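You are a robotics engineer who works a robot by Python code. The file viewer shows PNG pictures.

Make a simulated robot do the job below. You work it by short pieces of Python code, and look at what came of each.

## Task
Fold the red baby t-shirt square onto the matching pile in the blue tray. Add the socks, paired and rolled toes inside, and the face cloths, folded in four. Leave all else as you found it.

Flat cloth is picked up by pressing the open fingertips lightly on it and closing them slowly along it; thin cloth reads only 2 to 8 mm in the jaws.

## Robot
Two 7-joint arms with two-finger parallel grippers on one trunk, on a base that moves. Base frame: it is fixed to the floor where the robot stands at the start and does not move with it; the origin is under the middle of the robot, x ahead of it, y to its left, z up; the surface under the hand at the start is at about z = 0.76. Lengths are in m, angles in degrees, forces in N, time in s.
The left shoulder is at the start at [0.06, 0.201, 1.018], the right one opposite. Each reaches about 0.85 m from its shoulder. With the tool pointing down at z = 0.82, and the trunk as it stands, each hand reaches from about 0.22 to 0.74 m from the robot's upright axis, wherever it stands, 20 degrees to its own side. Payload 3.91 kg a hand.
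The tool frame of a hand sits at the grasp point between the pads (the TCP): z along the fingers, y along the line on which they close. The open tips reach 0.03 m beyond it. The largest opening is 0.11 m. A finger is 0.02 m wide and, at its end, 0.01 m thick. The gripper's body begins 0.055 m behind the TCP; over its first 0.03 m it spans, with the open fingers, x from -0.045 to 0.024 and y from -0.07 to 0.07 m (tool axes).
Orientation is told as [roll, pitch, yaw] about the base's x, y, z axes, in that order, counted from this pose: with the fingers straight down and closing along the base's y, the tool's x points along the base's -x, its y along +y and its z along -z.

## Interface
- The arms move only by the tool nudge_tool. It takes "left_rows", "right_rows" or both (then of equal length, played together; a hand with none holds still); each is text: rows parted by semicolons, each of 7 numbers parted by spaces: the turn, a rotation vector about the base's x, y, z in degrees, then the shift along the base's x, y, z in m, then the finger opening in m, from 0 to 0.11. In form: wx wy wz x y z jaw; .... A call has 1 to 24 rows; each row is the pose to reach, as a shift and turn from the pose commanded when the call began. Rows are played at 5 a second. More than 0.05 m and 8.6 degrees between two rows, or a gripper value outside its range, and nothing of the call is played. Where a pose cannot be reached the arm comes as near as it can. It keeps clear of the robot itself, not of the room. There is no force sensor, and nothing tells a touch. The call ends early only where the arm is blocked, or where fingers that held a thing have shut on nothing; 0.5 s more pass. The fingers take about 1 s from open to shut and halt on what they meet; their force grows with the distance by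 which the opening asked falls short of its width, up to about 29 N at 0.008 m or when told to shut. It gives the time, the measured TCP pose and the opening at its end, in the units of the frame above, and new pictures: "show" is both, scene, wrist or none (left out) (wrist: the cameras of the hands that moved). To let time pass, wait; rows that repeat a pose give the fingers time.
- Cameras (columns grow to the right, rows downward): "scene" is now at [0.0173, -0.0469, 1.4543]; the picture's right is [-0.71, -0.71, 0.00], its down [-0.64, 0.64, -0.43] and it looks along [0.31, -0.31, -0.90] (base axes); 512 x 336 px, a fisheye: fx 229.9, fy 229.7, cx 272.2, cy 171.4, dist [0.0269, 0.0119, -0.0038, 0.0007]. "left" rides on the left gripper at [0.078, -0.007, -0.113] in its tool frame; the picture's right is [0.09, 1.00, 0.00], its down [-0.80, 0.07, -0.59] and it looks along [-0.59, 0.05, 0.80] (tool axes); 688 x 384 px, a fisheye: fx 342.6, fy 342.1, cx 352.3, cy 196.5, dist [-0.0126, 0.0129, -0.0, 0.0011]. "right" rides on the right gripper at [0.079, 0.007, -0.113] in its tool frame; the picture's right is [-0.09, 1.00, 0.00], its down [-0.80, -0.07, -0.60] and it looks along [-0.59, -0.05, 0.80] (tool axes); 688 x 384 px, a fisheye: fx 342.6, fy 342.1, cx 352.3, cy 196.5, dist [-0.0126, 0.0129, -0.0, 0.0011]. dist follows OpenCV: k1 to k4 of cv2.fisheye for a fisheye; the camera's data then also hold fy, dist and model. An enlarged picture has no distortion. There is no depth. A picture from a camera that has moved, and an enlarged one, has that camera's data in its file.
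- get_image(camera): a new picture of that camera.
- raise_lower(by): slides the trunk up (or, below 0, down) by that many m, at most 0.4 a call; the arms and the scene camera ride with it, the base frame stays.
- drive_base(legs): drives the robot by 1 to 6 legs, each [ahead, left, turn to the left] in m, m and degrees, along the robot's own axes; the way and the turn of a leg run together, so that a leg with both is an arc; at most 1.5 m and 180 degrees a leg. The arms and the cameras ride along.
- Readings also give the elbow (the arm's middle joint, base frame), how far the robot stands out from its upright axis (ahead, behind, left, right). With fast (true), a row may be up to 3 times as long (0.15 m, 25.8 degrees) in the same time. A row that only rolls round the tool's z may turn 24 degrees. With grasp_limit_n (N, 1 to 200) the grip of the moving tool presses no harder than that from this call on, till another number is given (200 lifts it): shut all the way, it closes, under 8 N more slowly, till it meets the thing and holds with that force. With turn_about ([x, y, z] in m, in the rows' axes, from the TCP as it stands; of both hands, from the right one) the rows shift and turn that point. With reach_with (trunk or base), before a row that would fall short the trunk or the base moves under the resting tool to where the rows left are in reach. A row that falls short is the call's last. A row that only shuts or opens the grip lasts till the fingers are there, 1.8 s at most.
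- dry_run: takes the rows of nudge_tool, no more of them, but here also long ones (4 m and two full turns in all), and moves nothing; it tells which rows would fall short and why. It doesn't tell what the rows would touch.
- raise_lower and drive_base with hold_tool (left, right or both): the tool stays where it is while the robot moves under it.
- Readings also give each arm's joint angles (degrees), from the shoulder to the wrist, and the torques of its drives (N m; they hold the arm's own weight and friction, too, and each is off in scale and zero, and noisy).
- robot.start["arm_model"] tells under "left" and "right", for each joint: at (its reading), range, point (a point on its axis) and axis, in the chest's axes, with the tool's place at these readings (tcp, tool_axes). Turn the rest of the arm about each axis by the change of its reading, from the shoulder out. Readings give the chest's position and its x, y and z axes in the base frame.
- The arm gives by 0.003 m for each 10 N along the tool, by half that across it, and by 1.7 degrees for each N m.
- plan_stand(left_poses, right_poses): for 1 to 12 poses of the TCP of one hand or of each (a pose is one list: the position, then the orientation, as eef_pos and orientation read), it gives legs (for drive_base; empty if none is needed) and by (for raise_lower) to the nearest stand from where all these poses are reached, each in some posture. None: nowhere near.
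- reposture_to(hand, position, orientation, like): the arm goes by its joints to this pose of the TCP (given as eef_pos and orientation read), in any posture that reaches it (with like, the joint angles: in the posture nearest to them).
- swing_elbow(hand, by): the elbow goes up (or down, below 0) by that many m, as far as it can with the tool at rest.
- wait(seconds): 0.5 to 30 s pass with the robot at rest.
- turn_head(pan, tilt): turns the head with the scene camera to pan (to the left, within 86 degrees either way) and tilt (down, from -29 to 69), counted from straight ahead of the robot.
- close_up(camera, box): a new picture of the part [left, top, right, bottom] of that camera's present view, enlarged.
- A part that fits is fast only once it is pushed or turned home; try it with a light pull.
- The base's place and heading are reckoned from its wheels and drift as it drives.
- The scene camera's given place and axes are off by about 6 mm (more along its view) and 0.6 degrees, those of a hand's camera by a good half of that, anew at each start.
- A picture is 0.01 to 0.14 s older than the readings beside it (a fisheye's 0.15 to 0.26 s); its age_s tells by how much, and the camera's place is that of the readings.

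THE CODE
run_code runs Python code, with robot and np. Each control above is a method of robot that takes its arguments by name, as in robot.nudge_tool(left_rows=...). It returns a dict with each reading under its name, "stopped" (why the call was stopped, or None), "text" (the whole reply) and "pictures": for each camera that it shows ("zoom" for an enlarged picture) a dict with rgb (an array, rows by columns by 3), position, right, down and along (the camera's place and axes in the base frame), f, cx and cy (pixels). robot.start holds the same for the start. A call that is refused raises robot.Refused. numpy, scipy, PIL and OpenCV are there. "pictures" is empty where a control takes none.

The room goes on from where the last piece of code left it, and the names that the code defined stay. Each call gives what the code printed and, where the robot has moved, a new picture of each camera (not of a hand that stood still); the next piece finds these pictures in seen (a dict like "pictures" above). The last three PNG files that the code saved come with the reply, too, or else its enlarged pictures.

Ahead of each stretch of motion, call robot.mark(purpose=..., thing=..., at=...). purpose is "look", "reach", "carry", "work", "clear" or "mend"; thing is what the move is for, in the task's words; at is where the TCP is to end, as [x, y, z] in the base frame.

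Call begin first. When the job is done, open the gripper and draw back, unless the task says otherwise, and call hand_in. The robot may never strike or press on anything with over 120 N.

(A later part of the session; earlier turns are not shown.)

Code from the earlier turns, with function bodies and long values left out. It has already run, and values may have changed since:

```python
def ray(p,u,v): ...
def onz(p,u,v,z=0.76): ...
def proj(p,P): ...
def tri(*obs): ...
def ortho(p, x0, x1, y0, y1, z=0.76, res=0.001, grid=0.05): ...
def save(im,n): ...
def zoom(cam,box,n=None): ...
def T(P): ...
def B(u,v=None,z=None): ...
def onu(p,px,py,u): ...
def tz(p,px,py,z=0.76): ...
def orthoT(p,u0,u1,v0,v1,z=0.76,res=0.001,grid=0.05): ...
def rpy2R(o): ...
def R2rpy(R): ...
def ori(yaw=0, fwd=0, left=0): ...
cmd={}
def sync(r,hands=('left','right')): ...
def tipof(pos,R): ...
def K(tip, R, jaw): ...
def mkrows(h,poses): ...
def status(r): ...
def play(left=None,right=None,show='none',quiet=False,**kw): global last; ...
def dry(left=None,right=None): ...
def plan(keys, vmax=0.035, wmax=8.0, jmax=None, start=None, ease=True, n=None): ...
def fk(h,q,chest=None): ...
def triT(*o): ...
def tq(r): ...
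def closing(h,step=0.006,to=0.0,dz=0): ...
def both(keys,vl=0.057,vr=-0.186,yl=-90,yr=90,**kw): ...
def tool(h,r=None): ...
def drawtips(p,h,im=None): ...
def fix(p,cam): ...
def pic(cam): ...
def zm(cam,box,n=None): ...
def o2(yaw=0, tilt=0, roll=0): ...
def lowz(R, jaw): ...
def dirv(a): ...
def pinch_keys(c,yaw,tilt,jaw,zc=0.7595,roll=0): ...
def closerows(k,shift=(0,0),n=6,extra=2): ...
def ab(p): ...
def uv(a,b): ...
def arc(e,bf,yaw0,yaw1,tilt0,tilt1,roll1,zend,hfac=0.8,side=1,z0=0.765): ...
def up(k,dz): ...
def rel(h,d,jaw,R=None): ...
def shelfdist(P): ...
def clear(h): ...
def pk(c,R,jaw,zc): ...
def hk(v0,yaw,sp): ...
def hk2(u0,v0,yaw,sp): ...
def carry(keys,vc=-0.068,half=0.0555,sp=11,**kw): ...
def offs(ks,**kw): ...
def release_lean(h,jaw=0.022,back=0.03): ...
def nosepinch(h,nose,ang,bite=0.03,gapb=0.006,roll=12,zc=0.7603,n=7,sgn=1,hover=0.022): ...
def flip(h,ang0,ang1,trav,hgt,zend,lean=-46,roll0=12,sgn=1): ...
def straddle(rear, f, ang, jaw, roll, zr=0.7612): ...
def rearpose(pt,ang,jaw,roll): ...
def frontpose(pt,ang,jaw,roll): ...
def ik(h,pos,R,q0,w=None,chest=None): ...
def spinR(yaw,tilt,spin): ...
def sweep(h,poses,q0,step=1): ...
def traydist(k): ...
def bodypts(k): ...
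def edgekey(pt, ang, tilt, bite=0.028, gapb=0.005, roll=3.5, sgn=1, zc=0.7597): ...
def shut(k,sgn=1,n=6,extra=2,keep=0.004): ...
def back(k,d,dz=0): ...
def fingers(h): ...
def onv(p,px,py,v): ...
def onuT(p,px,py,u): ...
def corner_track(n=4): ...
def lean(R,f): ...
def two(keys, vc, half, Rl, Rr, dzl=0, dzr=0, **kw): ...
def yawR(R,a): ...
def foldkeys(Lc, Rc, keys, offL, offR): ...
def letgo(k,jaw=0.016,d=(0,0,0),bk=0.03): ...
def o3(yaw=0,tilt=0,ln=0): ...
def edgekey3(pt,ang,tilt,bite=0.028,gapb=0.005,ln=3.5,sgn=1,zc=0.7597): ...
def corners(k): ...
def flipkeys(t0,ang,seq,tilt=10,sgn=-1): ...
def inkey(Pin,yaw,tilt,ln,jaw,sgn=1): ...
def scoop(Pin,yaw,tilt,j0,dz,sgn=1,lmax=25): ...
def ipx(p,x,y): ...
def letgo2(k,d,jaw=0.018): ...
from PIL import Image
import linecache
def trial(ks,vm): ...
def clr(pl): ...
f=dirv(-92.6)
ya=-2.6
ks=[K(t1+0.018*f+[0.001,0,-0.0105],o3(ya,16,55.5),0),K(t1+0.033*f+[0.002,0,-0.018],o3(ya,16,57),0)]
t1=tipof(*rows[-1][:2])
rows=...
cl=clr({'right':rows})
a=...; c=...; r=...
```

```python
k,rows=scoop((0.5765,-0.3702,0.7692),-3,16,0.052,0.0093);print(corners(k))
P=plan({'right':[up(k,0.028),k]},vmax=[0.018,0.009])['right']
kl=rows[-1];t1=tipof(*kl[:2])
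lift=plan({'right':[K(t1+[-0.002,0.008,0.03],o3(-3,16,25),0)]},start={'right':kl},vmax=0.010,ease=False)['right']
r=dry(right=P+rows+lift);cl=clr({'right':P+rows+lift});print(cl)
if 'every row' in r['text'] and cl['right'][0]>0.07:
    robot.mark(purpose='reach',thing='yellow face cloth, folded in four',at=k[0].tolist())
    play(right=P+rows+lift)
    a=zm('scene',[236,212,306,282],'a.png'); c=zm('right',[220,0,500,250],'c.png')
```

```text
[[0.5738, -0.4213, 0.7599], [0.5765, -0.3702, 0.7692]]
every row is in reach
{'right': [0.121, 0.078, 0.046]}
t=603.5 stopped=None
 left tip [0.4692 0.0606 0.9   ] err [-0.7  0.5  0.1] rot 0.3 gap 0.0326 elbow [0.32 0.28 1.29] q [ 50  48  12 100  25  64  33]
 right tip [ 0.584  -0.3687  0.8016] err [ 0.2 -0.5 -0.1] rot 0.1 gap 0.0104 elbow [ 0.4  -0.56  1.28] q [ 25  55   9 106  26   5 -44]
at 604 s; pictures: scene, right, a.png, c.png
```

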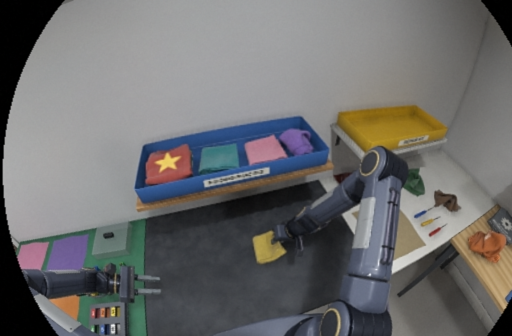

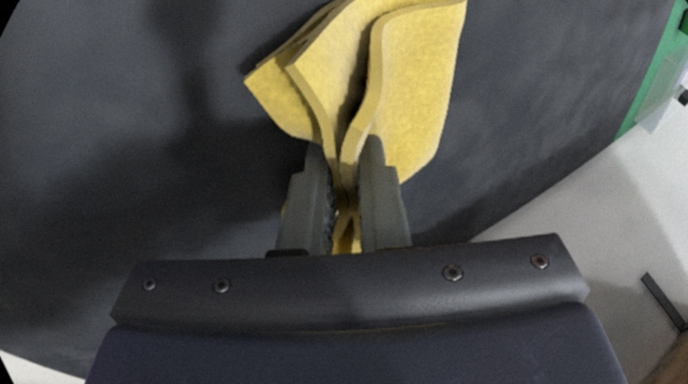

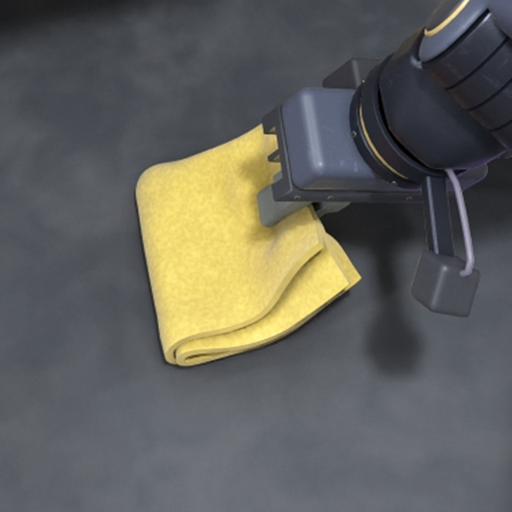

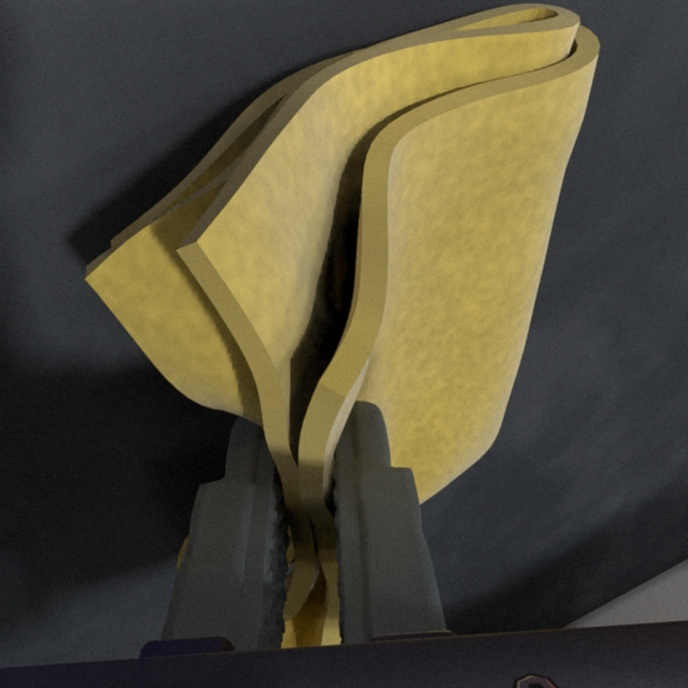

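```python
P=plan({'right':[K((0.568,-0.352,0.85),o3(-3,16,22),0),K((0.53,-0.342,0.912),o3(-3,16,20),0)]},vmax=[0.018,0.022])['right']
r=dry(right=P);cl=clr({'right':P});print(cl)
if 'every row' in r['text'] and cl['right'][1]>0.03:
    robot.mark(purpose='carry',thing='yellow face cloth to the blue tray',at=B(0.758,-0.41,1.165).tolist())
    play(right=P)
    a=zm('scene',[245,210,305,280],'a.png'); c=zm('right',[220,0,480,260],'c.png');t=zm('scene',[225,120,295,185],'t.png')
```

```text
every row is in reach
{'right': [0.128, 0.08, 0.087]}
t=606.4 stopped=None
 left tip [0.4692 0.0606 0.8998] err [-0.7  0.5 -0.1] rot 0.3 gap 0.0326 elbow [0.32 0.28 1.28] q [ 50  48  12 100  25  64  33]
 right tip [ 0.5295 -0.3428  0.9121] err [-0.5 -0.9  0.1] rot 0.2 gap 0.0104 elbow [ 0.34 -0.49  1.4 ] q [  3  33  -4 124  29   8 -32]
at 607 s; pictures: scene, right, a.png, c.png, t.png
```

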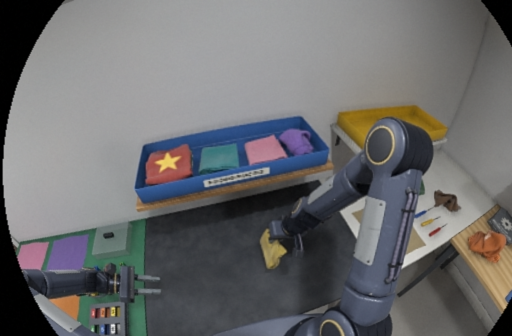

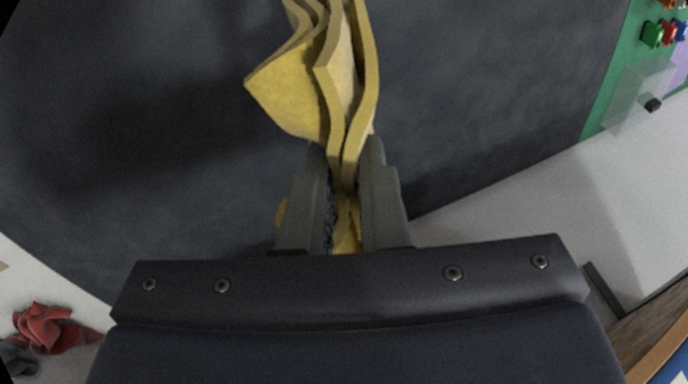

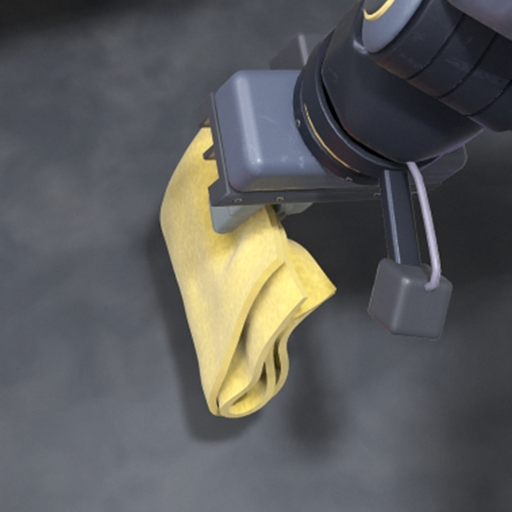

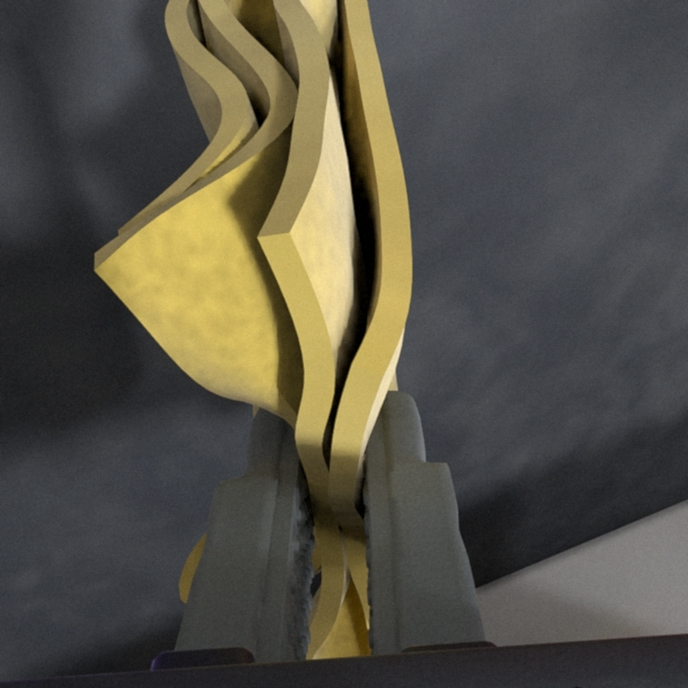

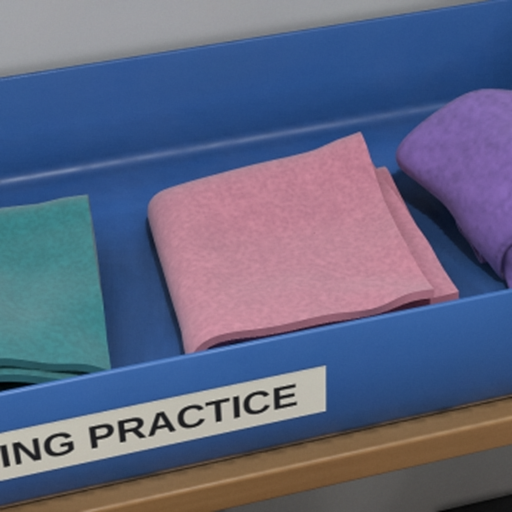

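```python
print([tz(t,*p_,z).round(3).tolist() for p_,z in (((149,208),1.116),((190,350),1.116),((386,167),1.112),((458,294),1.112),((361,133),1.123),((433,291),1.12))])
keys=[((0.50,-0.34,1.08),o3(-2,16,20)),((0.55,-0.346,1.275),o3(0,22,20)),((0.67,-0.35,1.30),o3(2,28,20)),((0.755,-0.35,1.255),o3(3,22,22)),((0.762,-0.361,1.208),o3(3,17,24)),((0.762,-0.387,1.179),o3(3,15,27))]
ks=[K(p,R,0) for p,R in keys]
P=plan({'right':ks},vmax=[.04,.04,.035,.026,.016,.012])['right']
print(len(P))
r=dry(right=P)
rest=plan({'right':[K((0.762,-0.41,1.156),o3(3,15,30),0),K((0.762,-0.422,1.143),o3(3,15,31),0)]},start={'right':P[-1]},vmax=0.01)['right']
r2=dry(right=P+rest);print(traydist(rest[-1]))
if 'every row' in r['text'] and 'every row' in r2['text']:
    play(right=P)
    t=zm('scene',[215,115,305,185],'t.png'); c=zm('right',[120,0,560,280],'c.png')
```

```text
[[0.825, -0.334, 1.116], [0.711, -0.327, 1.116], [0.828, -0.463, 1.112], [0.715, -0.46, 1.112], [0.847, -0.455, 1.123], [0.712, -0.446, 1.12]]
25
every row is in reach
every row is in reach
{'front': np.float64(0.047), 'right': np.float64(0.032), 'back': np.float64(0.088), 'floor': np.float64(0.067), 'wall': np.float64(0.106)}
t=613.2 stopped=None
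 left tip [0.4692 0.0607 0.8997] err [-0.8  0.6 -0.2] rot 0.3 gap 0.0326 elbow [0.32 0.28 1.29] q [ 50  48  12 100  25  64  33]
 right tip [ 0.762  -0.3877  1.1783] err [ 0.  -0.7 -0.7] rot 0.2 gap 0.0104 elbow [ 0.4  -0.44  1.37] q [ -6  46 -21  39  25  84 -10]
at 613 s; pictures: scene, right, t.png, c.png
```

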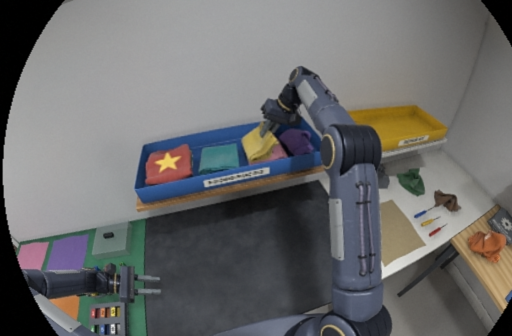

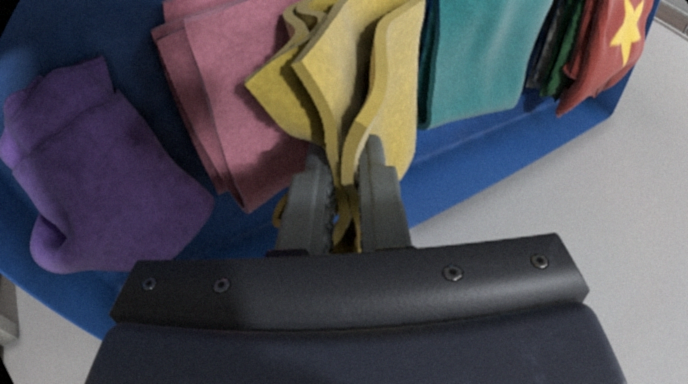

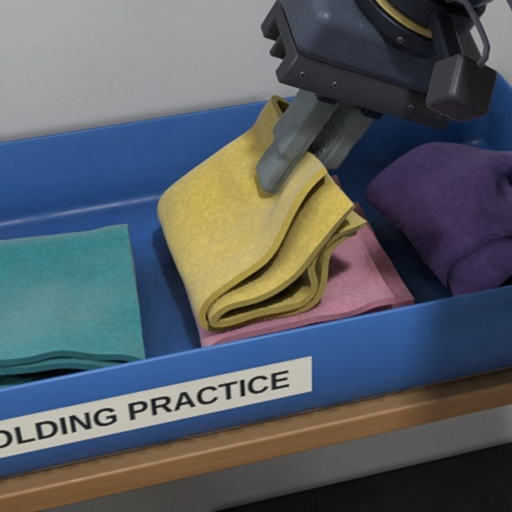

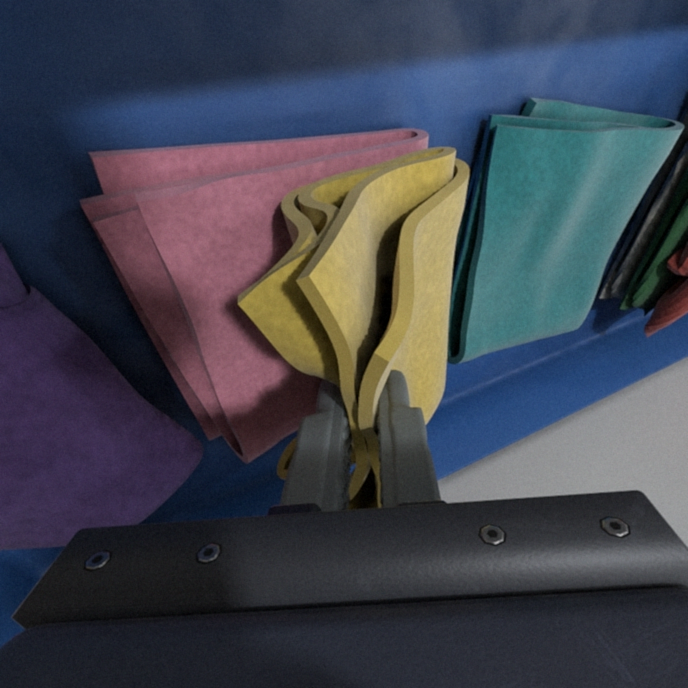

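```python
print(triT((t,207,322),(c,452,152)))
rest=plan({'right':[K((0.760,-0.408,1.157),o3(3,15,30),0),K((0.758,-0.419,1.143),o3(3,15,31),0)]},vmax=[0.011,0.008])['right']
bp=bodypts(rest[-1]); m=(bp[:,1]<-0.455)&(bp[:,0]>0.66); print(bp[m,2].min(),traydist(rest[-1]))
r=dry(right=rest)
if 'every row' in r['text']:
    play(right=rest)
    t=zm('scene',[225,115,295,185],'t.png'); c=zm('right',[120,0,560,280],'c.png')
```

```text
(array([ 0.6974, -0.3262,  1.142 ]), [0.0014, 0.0014])
1.1719995082439223 {'front': np.float64(0.047), 'right': np.float64(0.035), 'back': np.float64(0.092), 'floor': np.float64(0.067), 'wall': np.float64(0.11)}
every row is in reach
t=615.3 stopped=None
 left tip [0.4693 0.0606 0.8997] err [-0.6  0.5 -0.2] rot 0.3 gap 0.0326 elbow [0.32 0.28 1.29] q [ 50  48  12 100  25  64  33]
 right tip [ 0.758  -0.4197  1.1422] err [ 0.  -0.8 -0.8] rot 0.2 gap 0.0104 elbow [ 0.4  -0.47  1.36] q [  1  47 -19  43  28  81 -16]
at 615 s; pictures: scene, right, t.png, c.png
```

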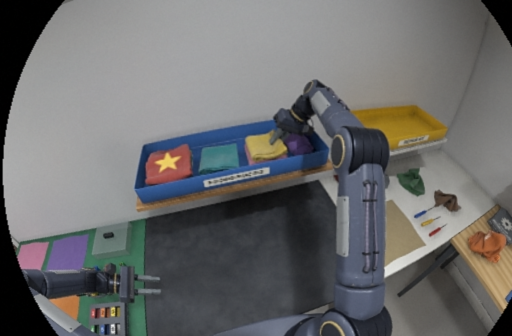

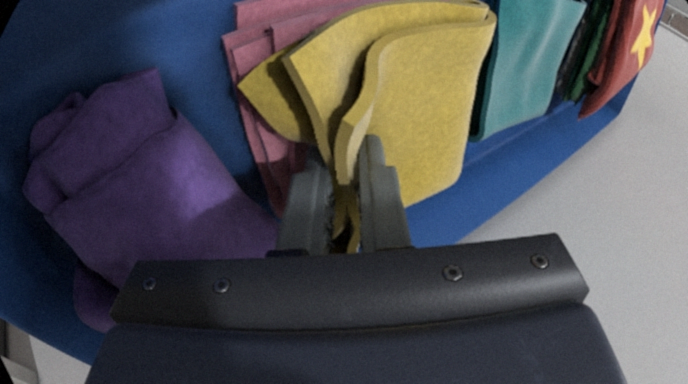

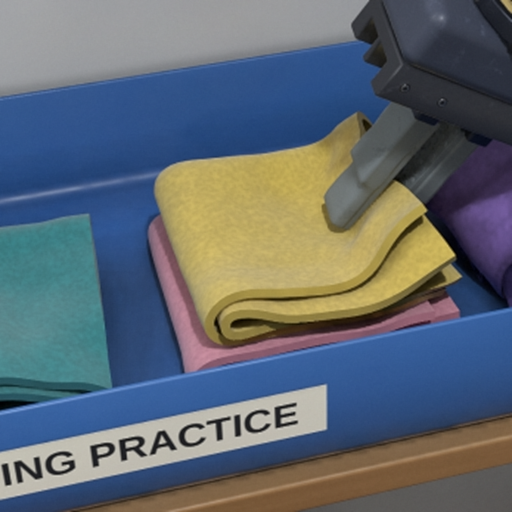

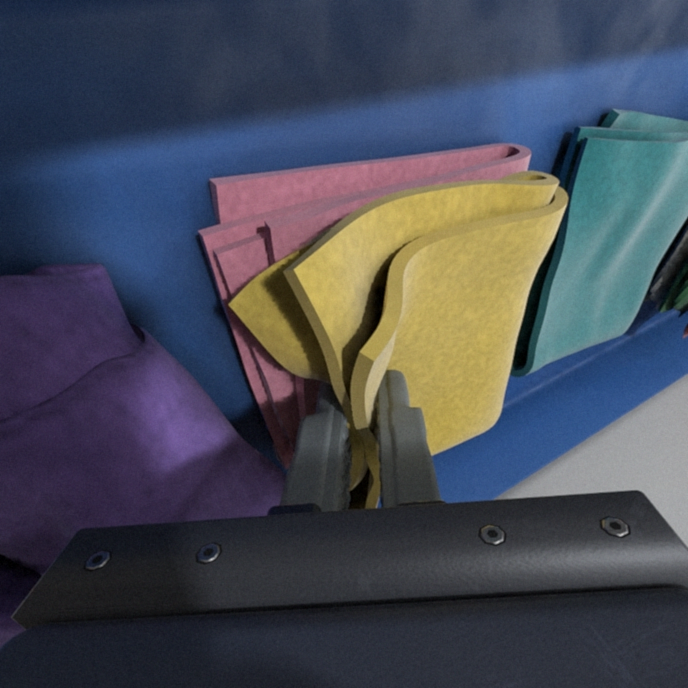

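```python
k=cmd['right']
L=letgo(k,jaw=0.026,bk=0.044,d=(0.006,-0.004,0))
t1=tipof(L[-1][0],L[-1][1]);print(t1)
P=plan({'right':[K(t1+np.array([-0.02,-0.004,0.04]),o3(3,22,24),0.03),K((0.67,-0.44,1.25),o3(0,32,15),0.036)]},start={'right':L[-1]},vmax=[0.025,0.035])['right']
print(min(min(float(v) for v in traydist(q).values()) for q in L+P))
r=dry(right=L+P)
if 'every row' in r['text']:
    robot.mark(purpose='clear',thing='yellow face cloth',at=P[-1][0].tolist())
    play(right=L+P)
    t=zm('scene',[225,115,295,185],'t.png'); c=zm('right',[220,0,500,200],'c.png');c2=zm('right',[420,0,688,200],'c2.png')
```

```text
[ 0.7533 -0.436   1.1851]
0.041
every row is in reach
t=617.9 stopped=None
 left tip [0.4696 0.0605 0.8996] err [-0.4  0.5 -0.3] rot 0.3 gap 0.0326 elbow [0.32 0.28 1.28] q [ 50  48  12 100  25  64  33]
 right tip [ 0.6704 -0.4407  1.2494] err [ 0.4 -0.8 -0.7] rot 0.3 gap 0.0362 elbow [ 0.23 -0.46  1.46] q [-23  15 -30  78   7  57  -8]
at 618 s; pictures: scene, right, t.png, c.png, c2.png
```

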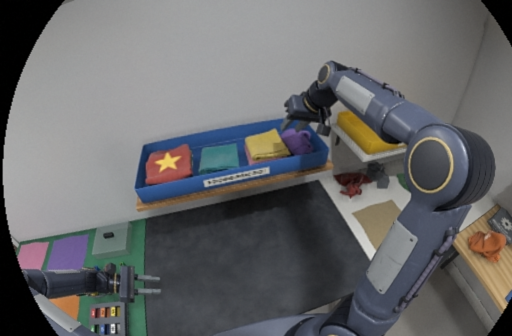

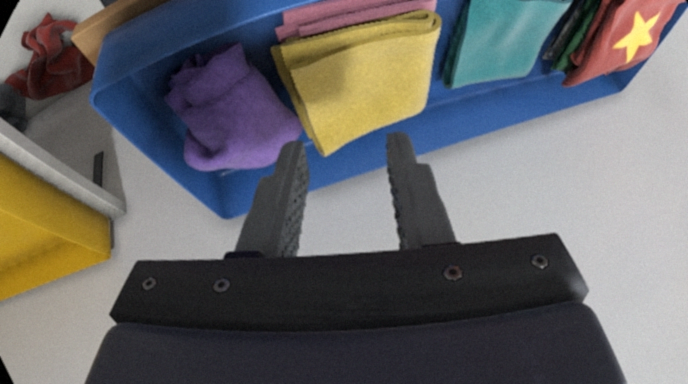

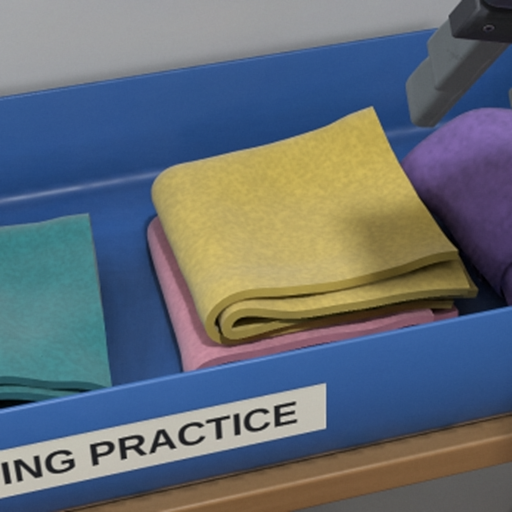

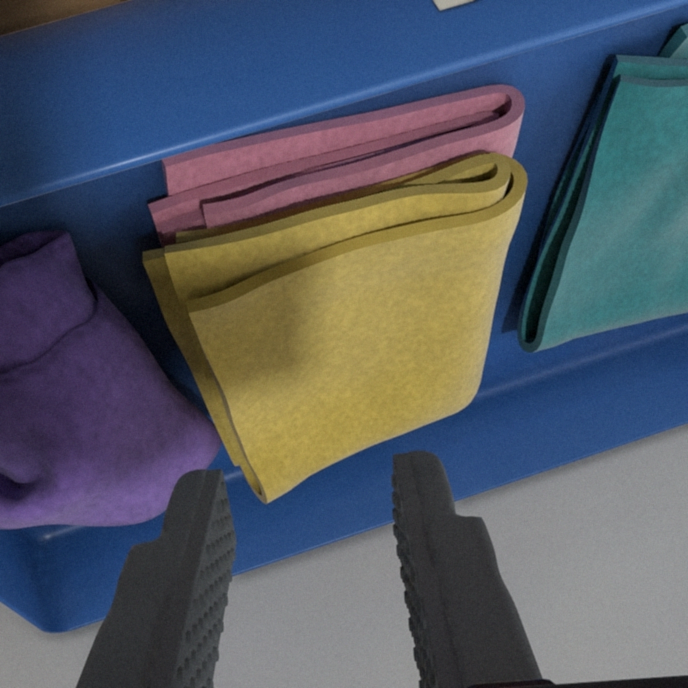

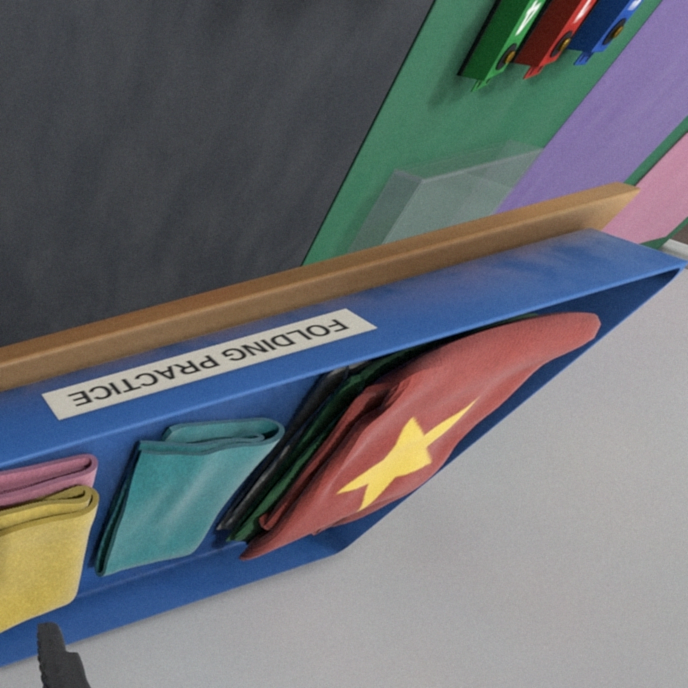

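```python
kl=cmd['left']
pl=plan({'right':[K((0.57,-0.49,1.225),o3(0,32,8),0.06),K((0.50,-0.55,1.13),o3(0,30,0),0.09)],
         'left':[[kl[0],kl[1],0.06],[kl[0],kl[1],0.09]]},vmax=0.03)
r=dry(**pl);cl=clr({'right':pl['right']});print(cl)
if 'every row' in r['text'] and cl['right'][1]>0.05:
    robot.mark(purpose='clear',thing='blue tray',at=pl['right'][-1][0].tolist())
    play(**pl)
    t=zm('scene',[135,105,335,215],'t.png');t2=zm('scene',[138,130,205,195],'t2.png');t3=zm('scene',[270,115,325,170],'t3.png')
```

```text
every row is in reach
{'right': [0.287, 0.124, 0.431]}
t=620.2 stopped=None
 left tip [0.4693 0.0608 0.9003] err [-0.7  0.8  0.2] rot 0.2 gap 0.0904 elbow [0.32 0.28 1.28] q [ 50  48  12 100  25  64  33]
 right tip [ 0.5004 -0.551   1.1289] err [ 0.5 -1.1 -1.1] rot 0.3 gap 0.0900 elbow [ 0.09 -0.52  1.44] q [-20 -11 -36 116 -22  40 -11]
at 620 s; pictures: scene, right, left, t.png, t2.png, t3.png
```

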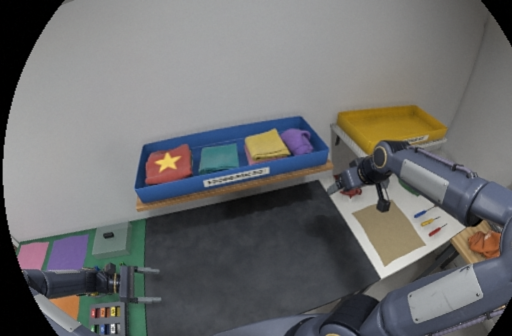

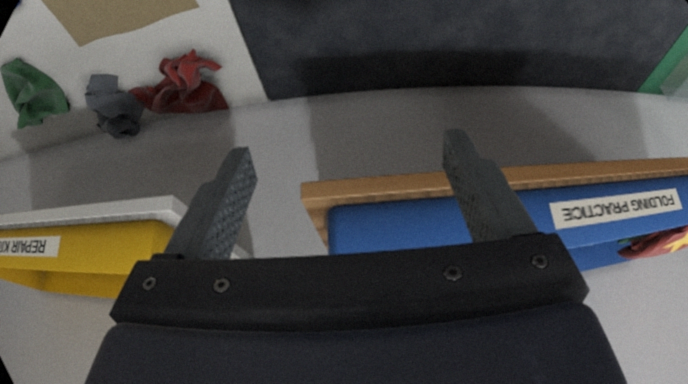

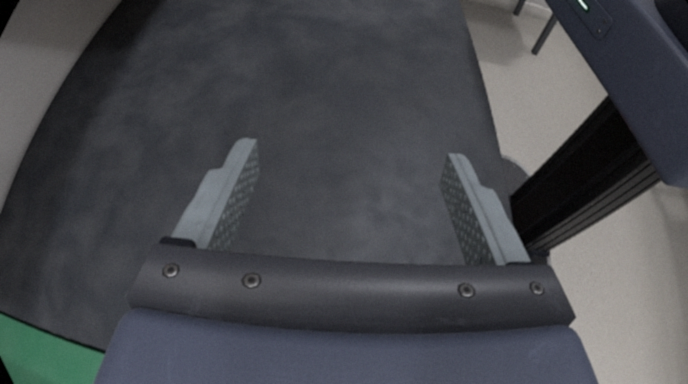

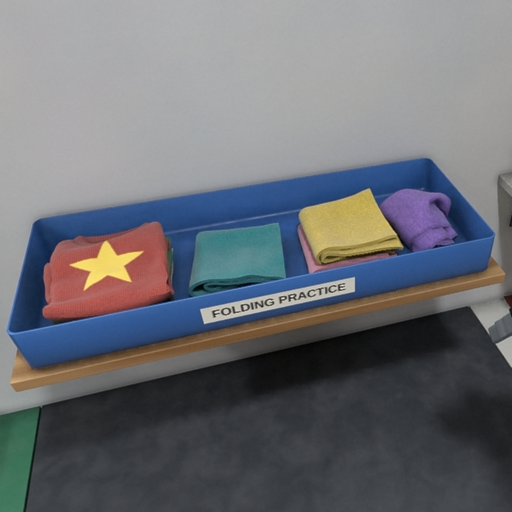

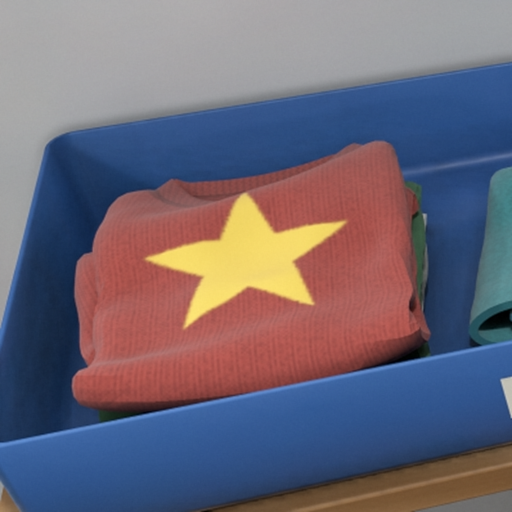

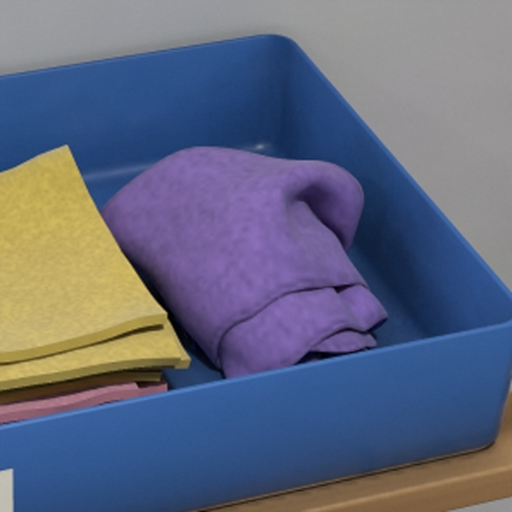

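```python
s0=robot.start['pictures']['scene']['rgb'];s1=pic('scene')['rgb']
Image.fromarray(np.vstack([s0,s1])).resize((1024,1344),Image.LANCZOS).save('cmp.png')
```

```text
at 620 s; pictures: cmp.png
```

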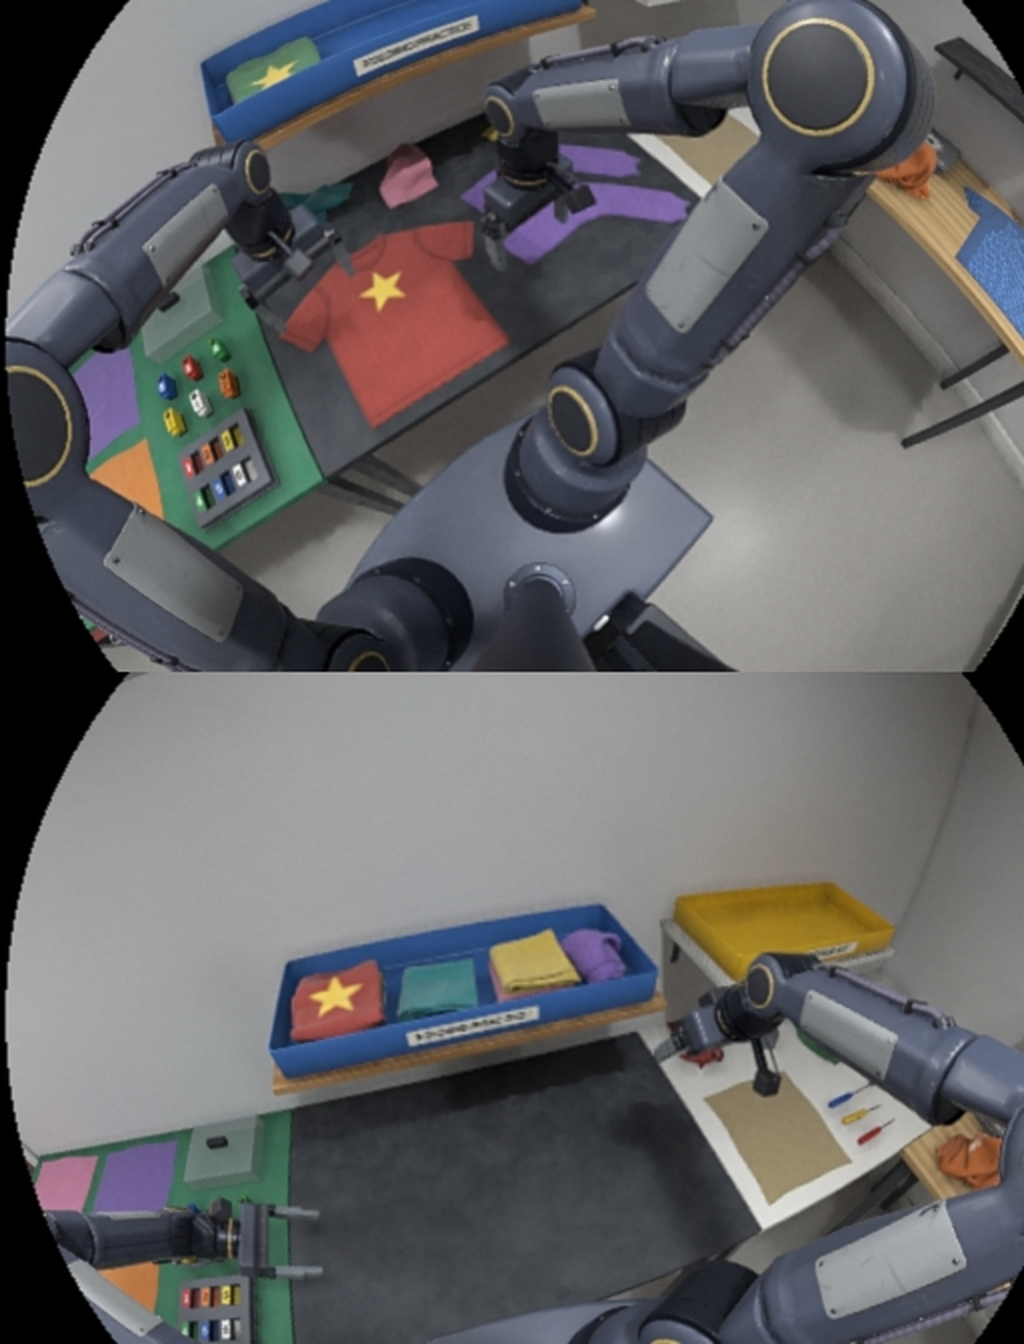

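Request:
hand_in()

```text
Handed in.
```

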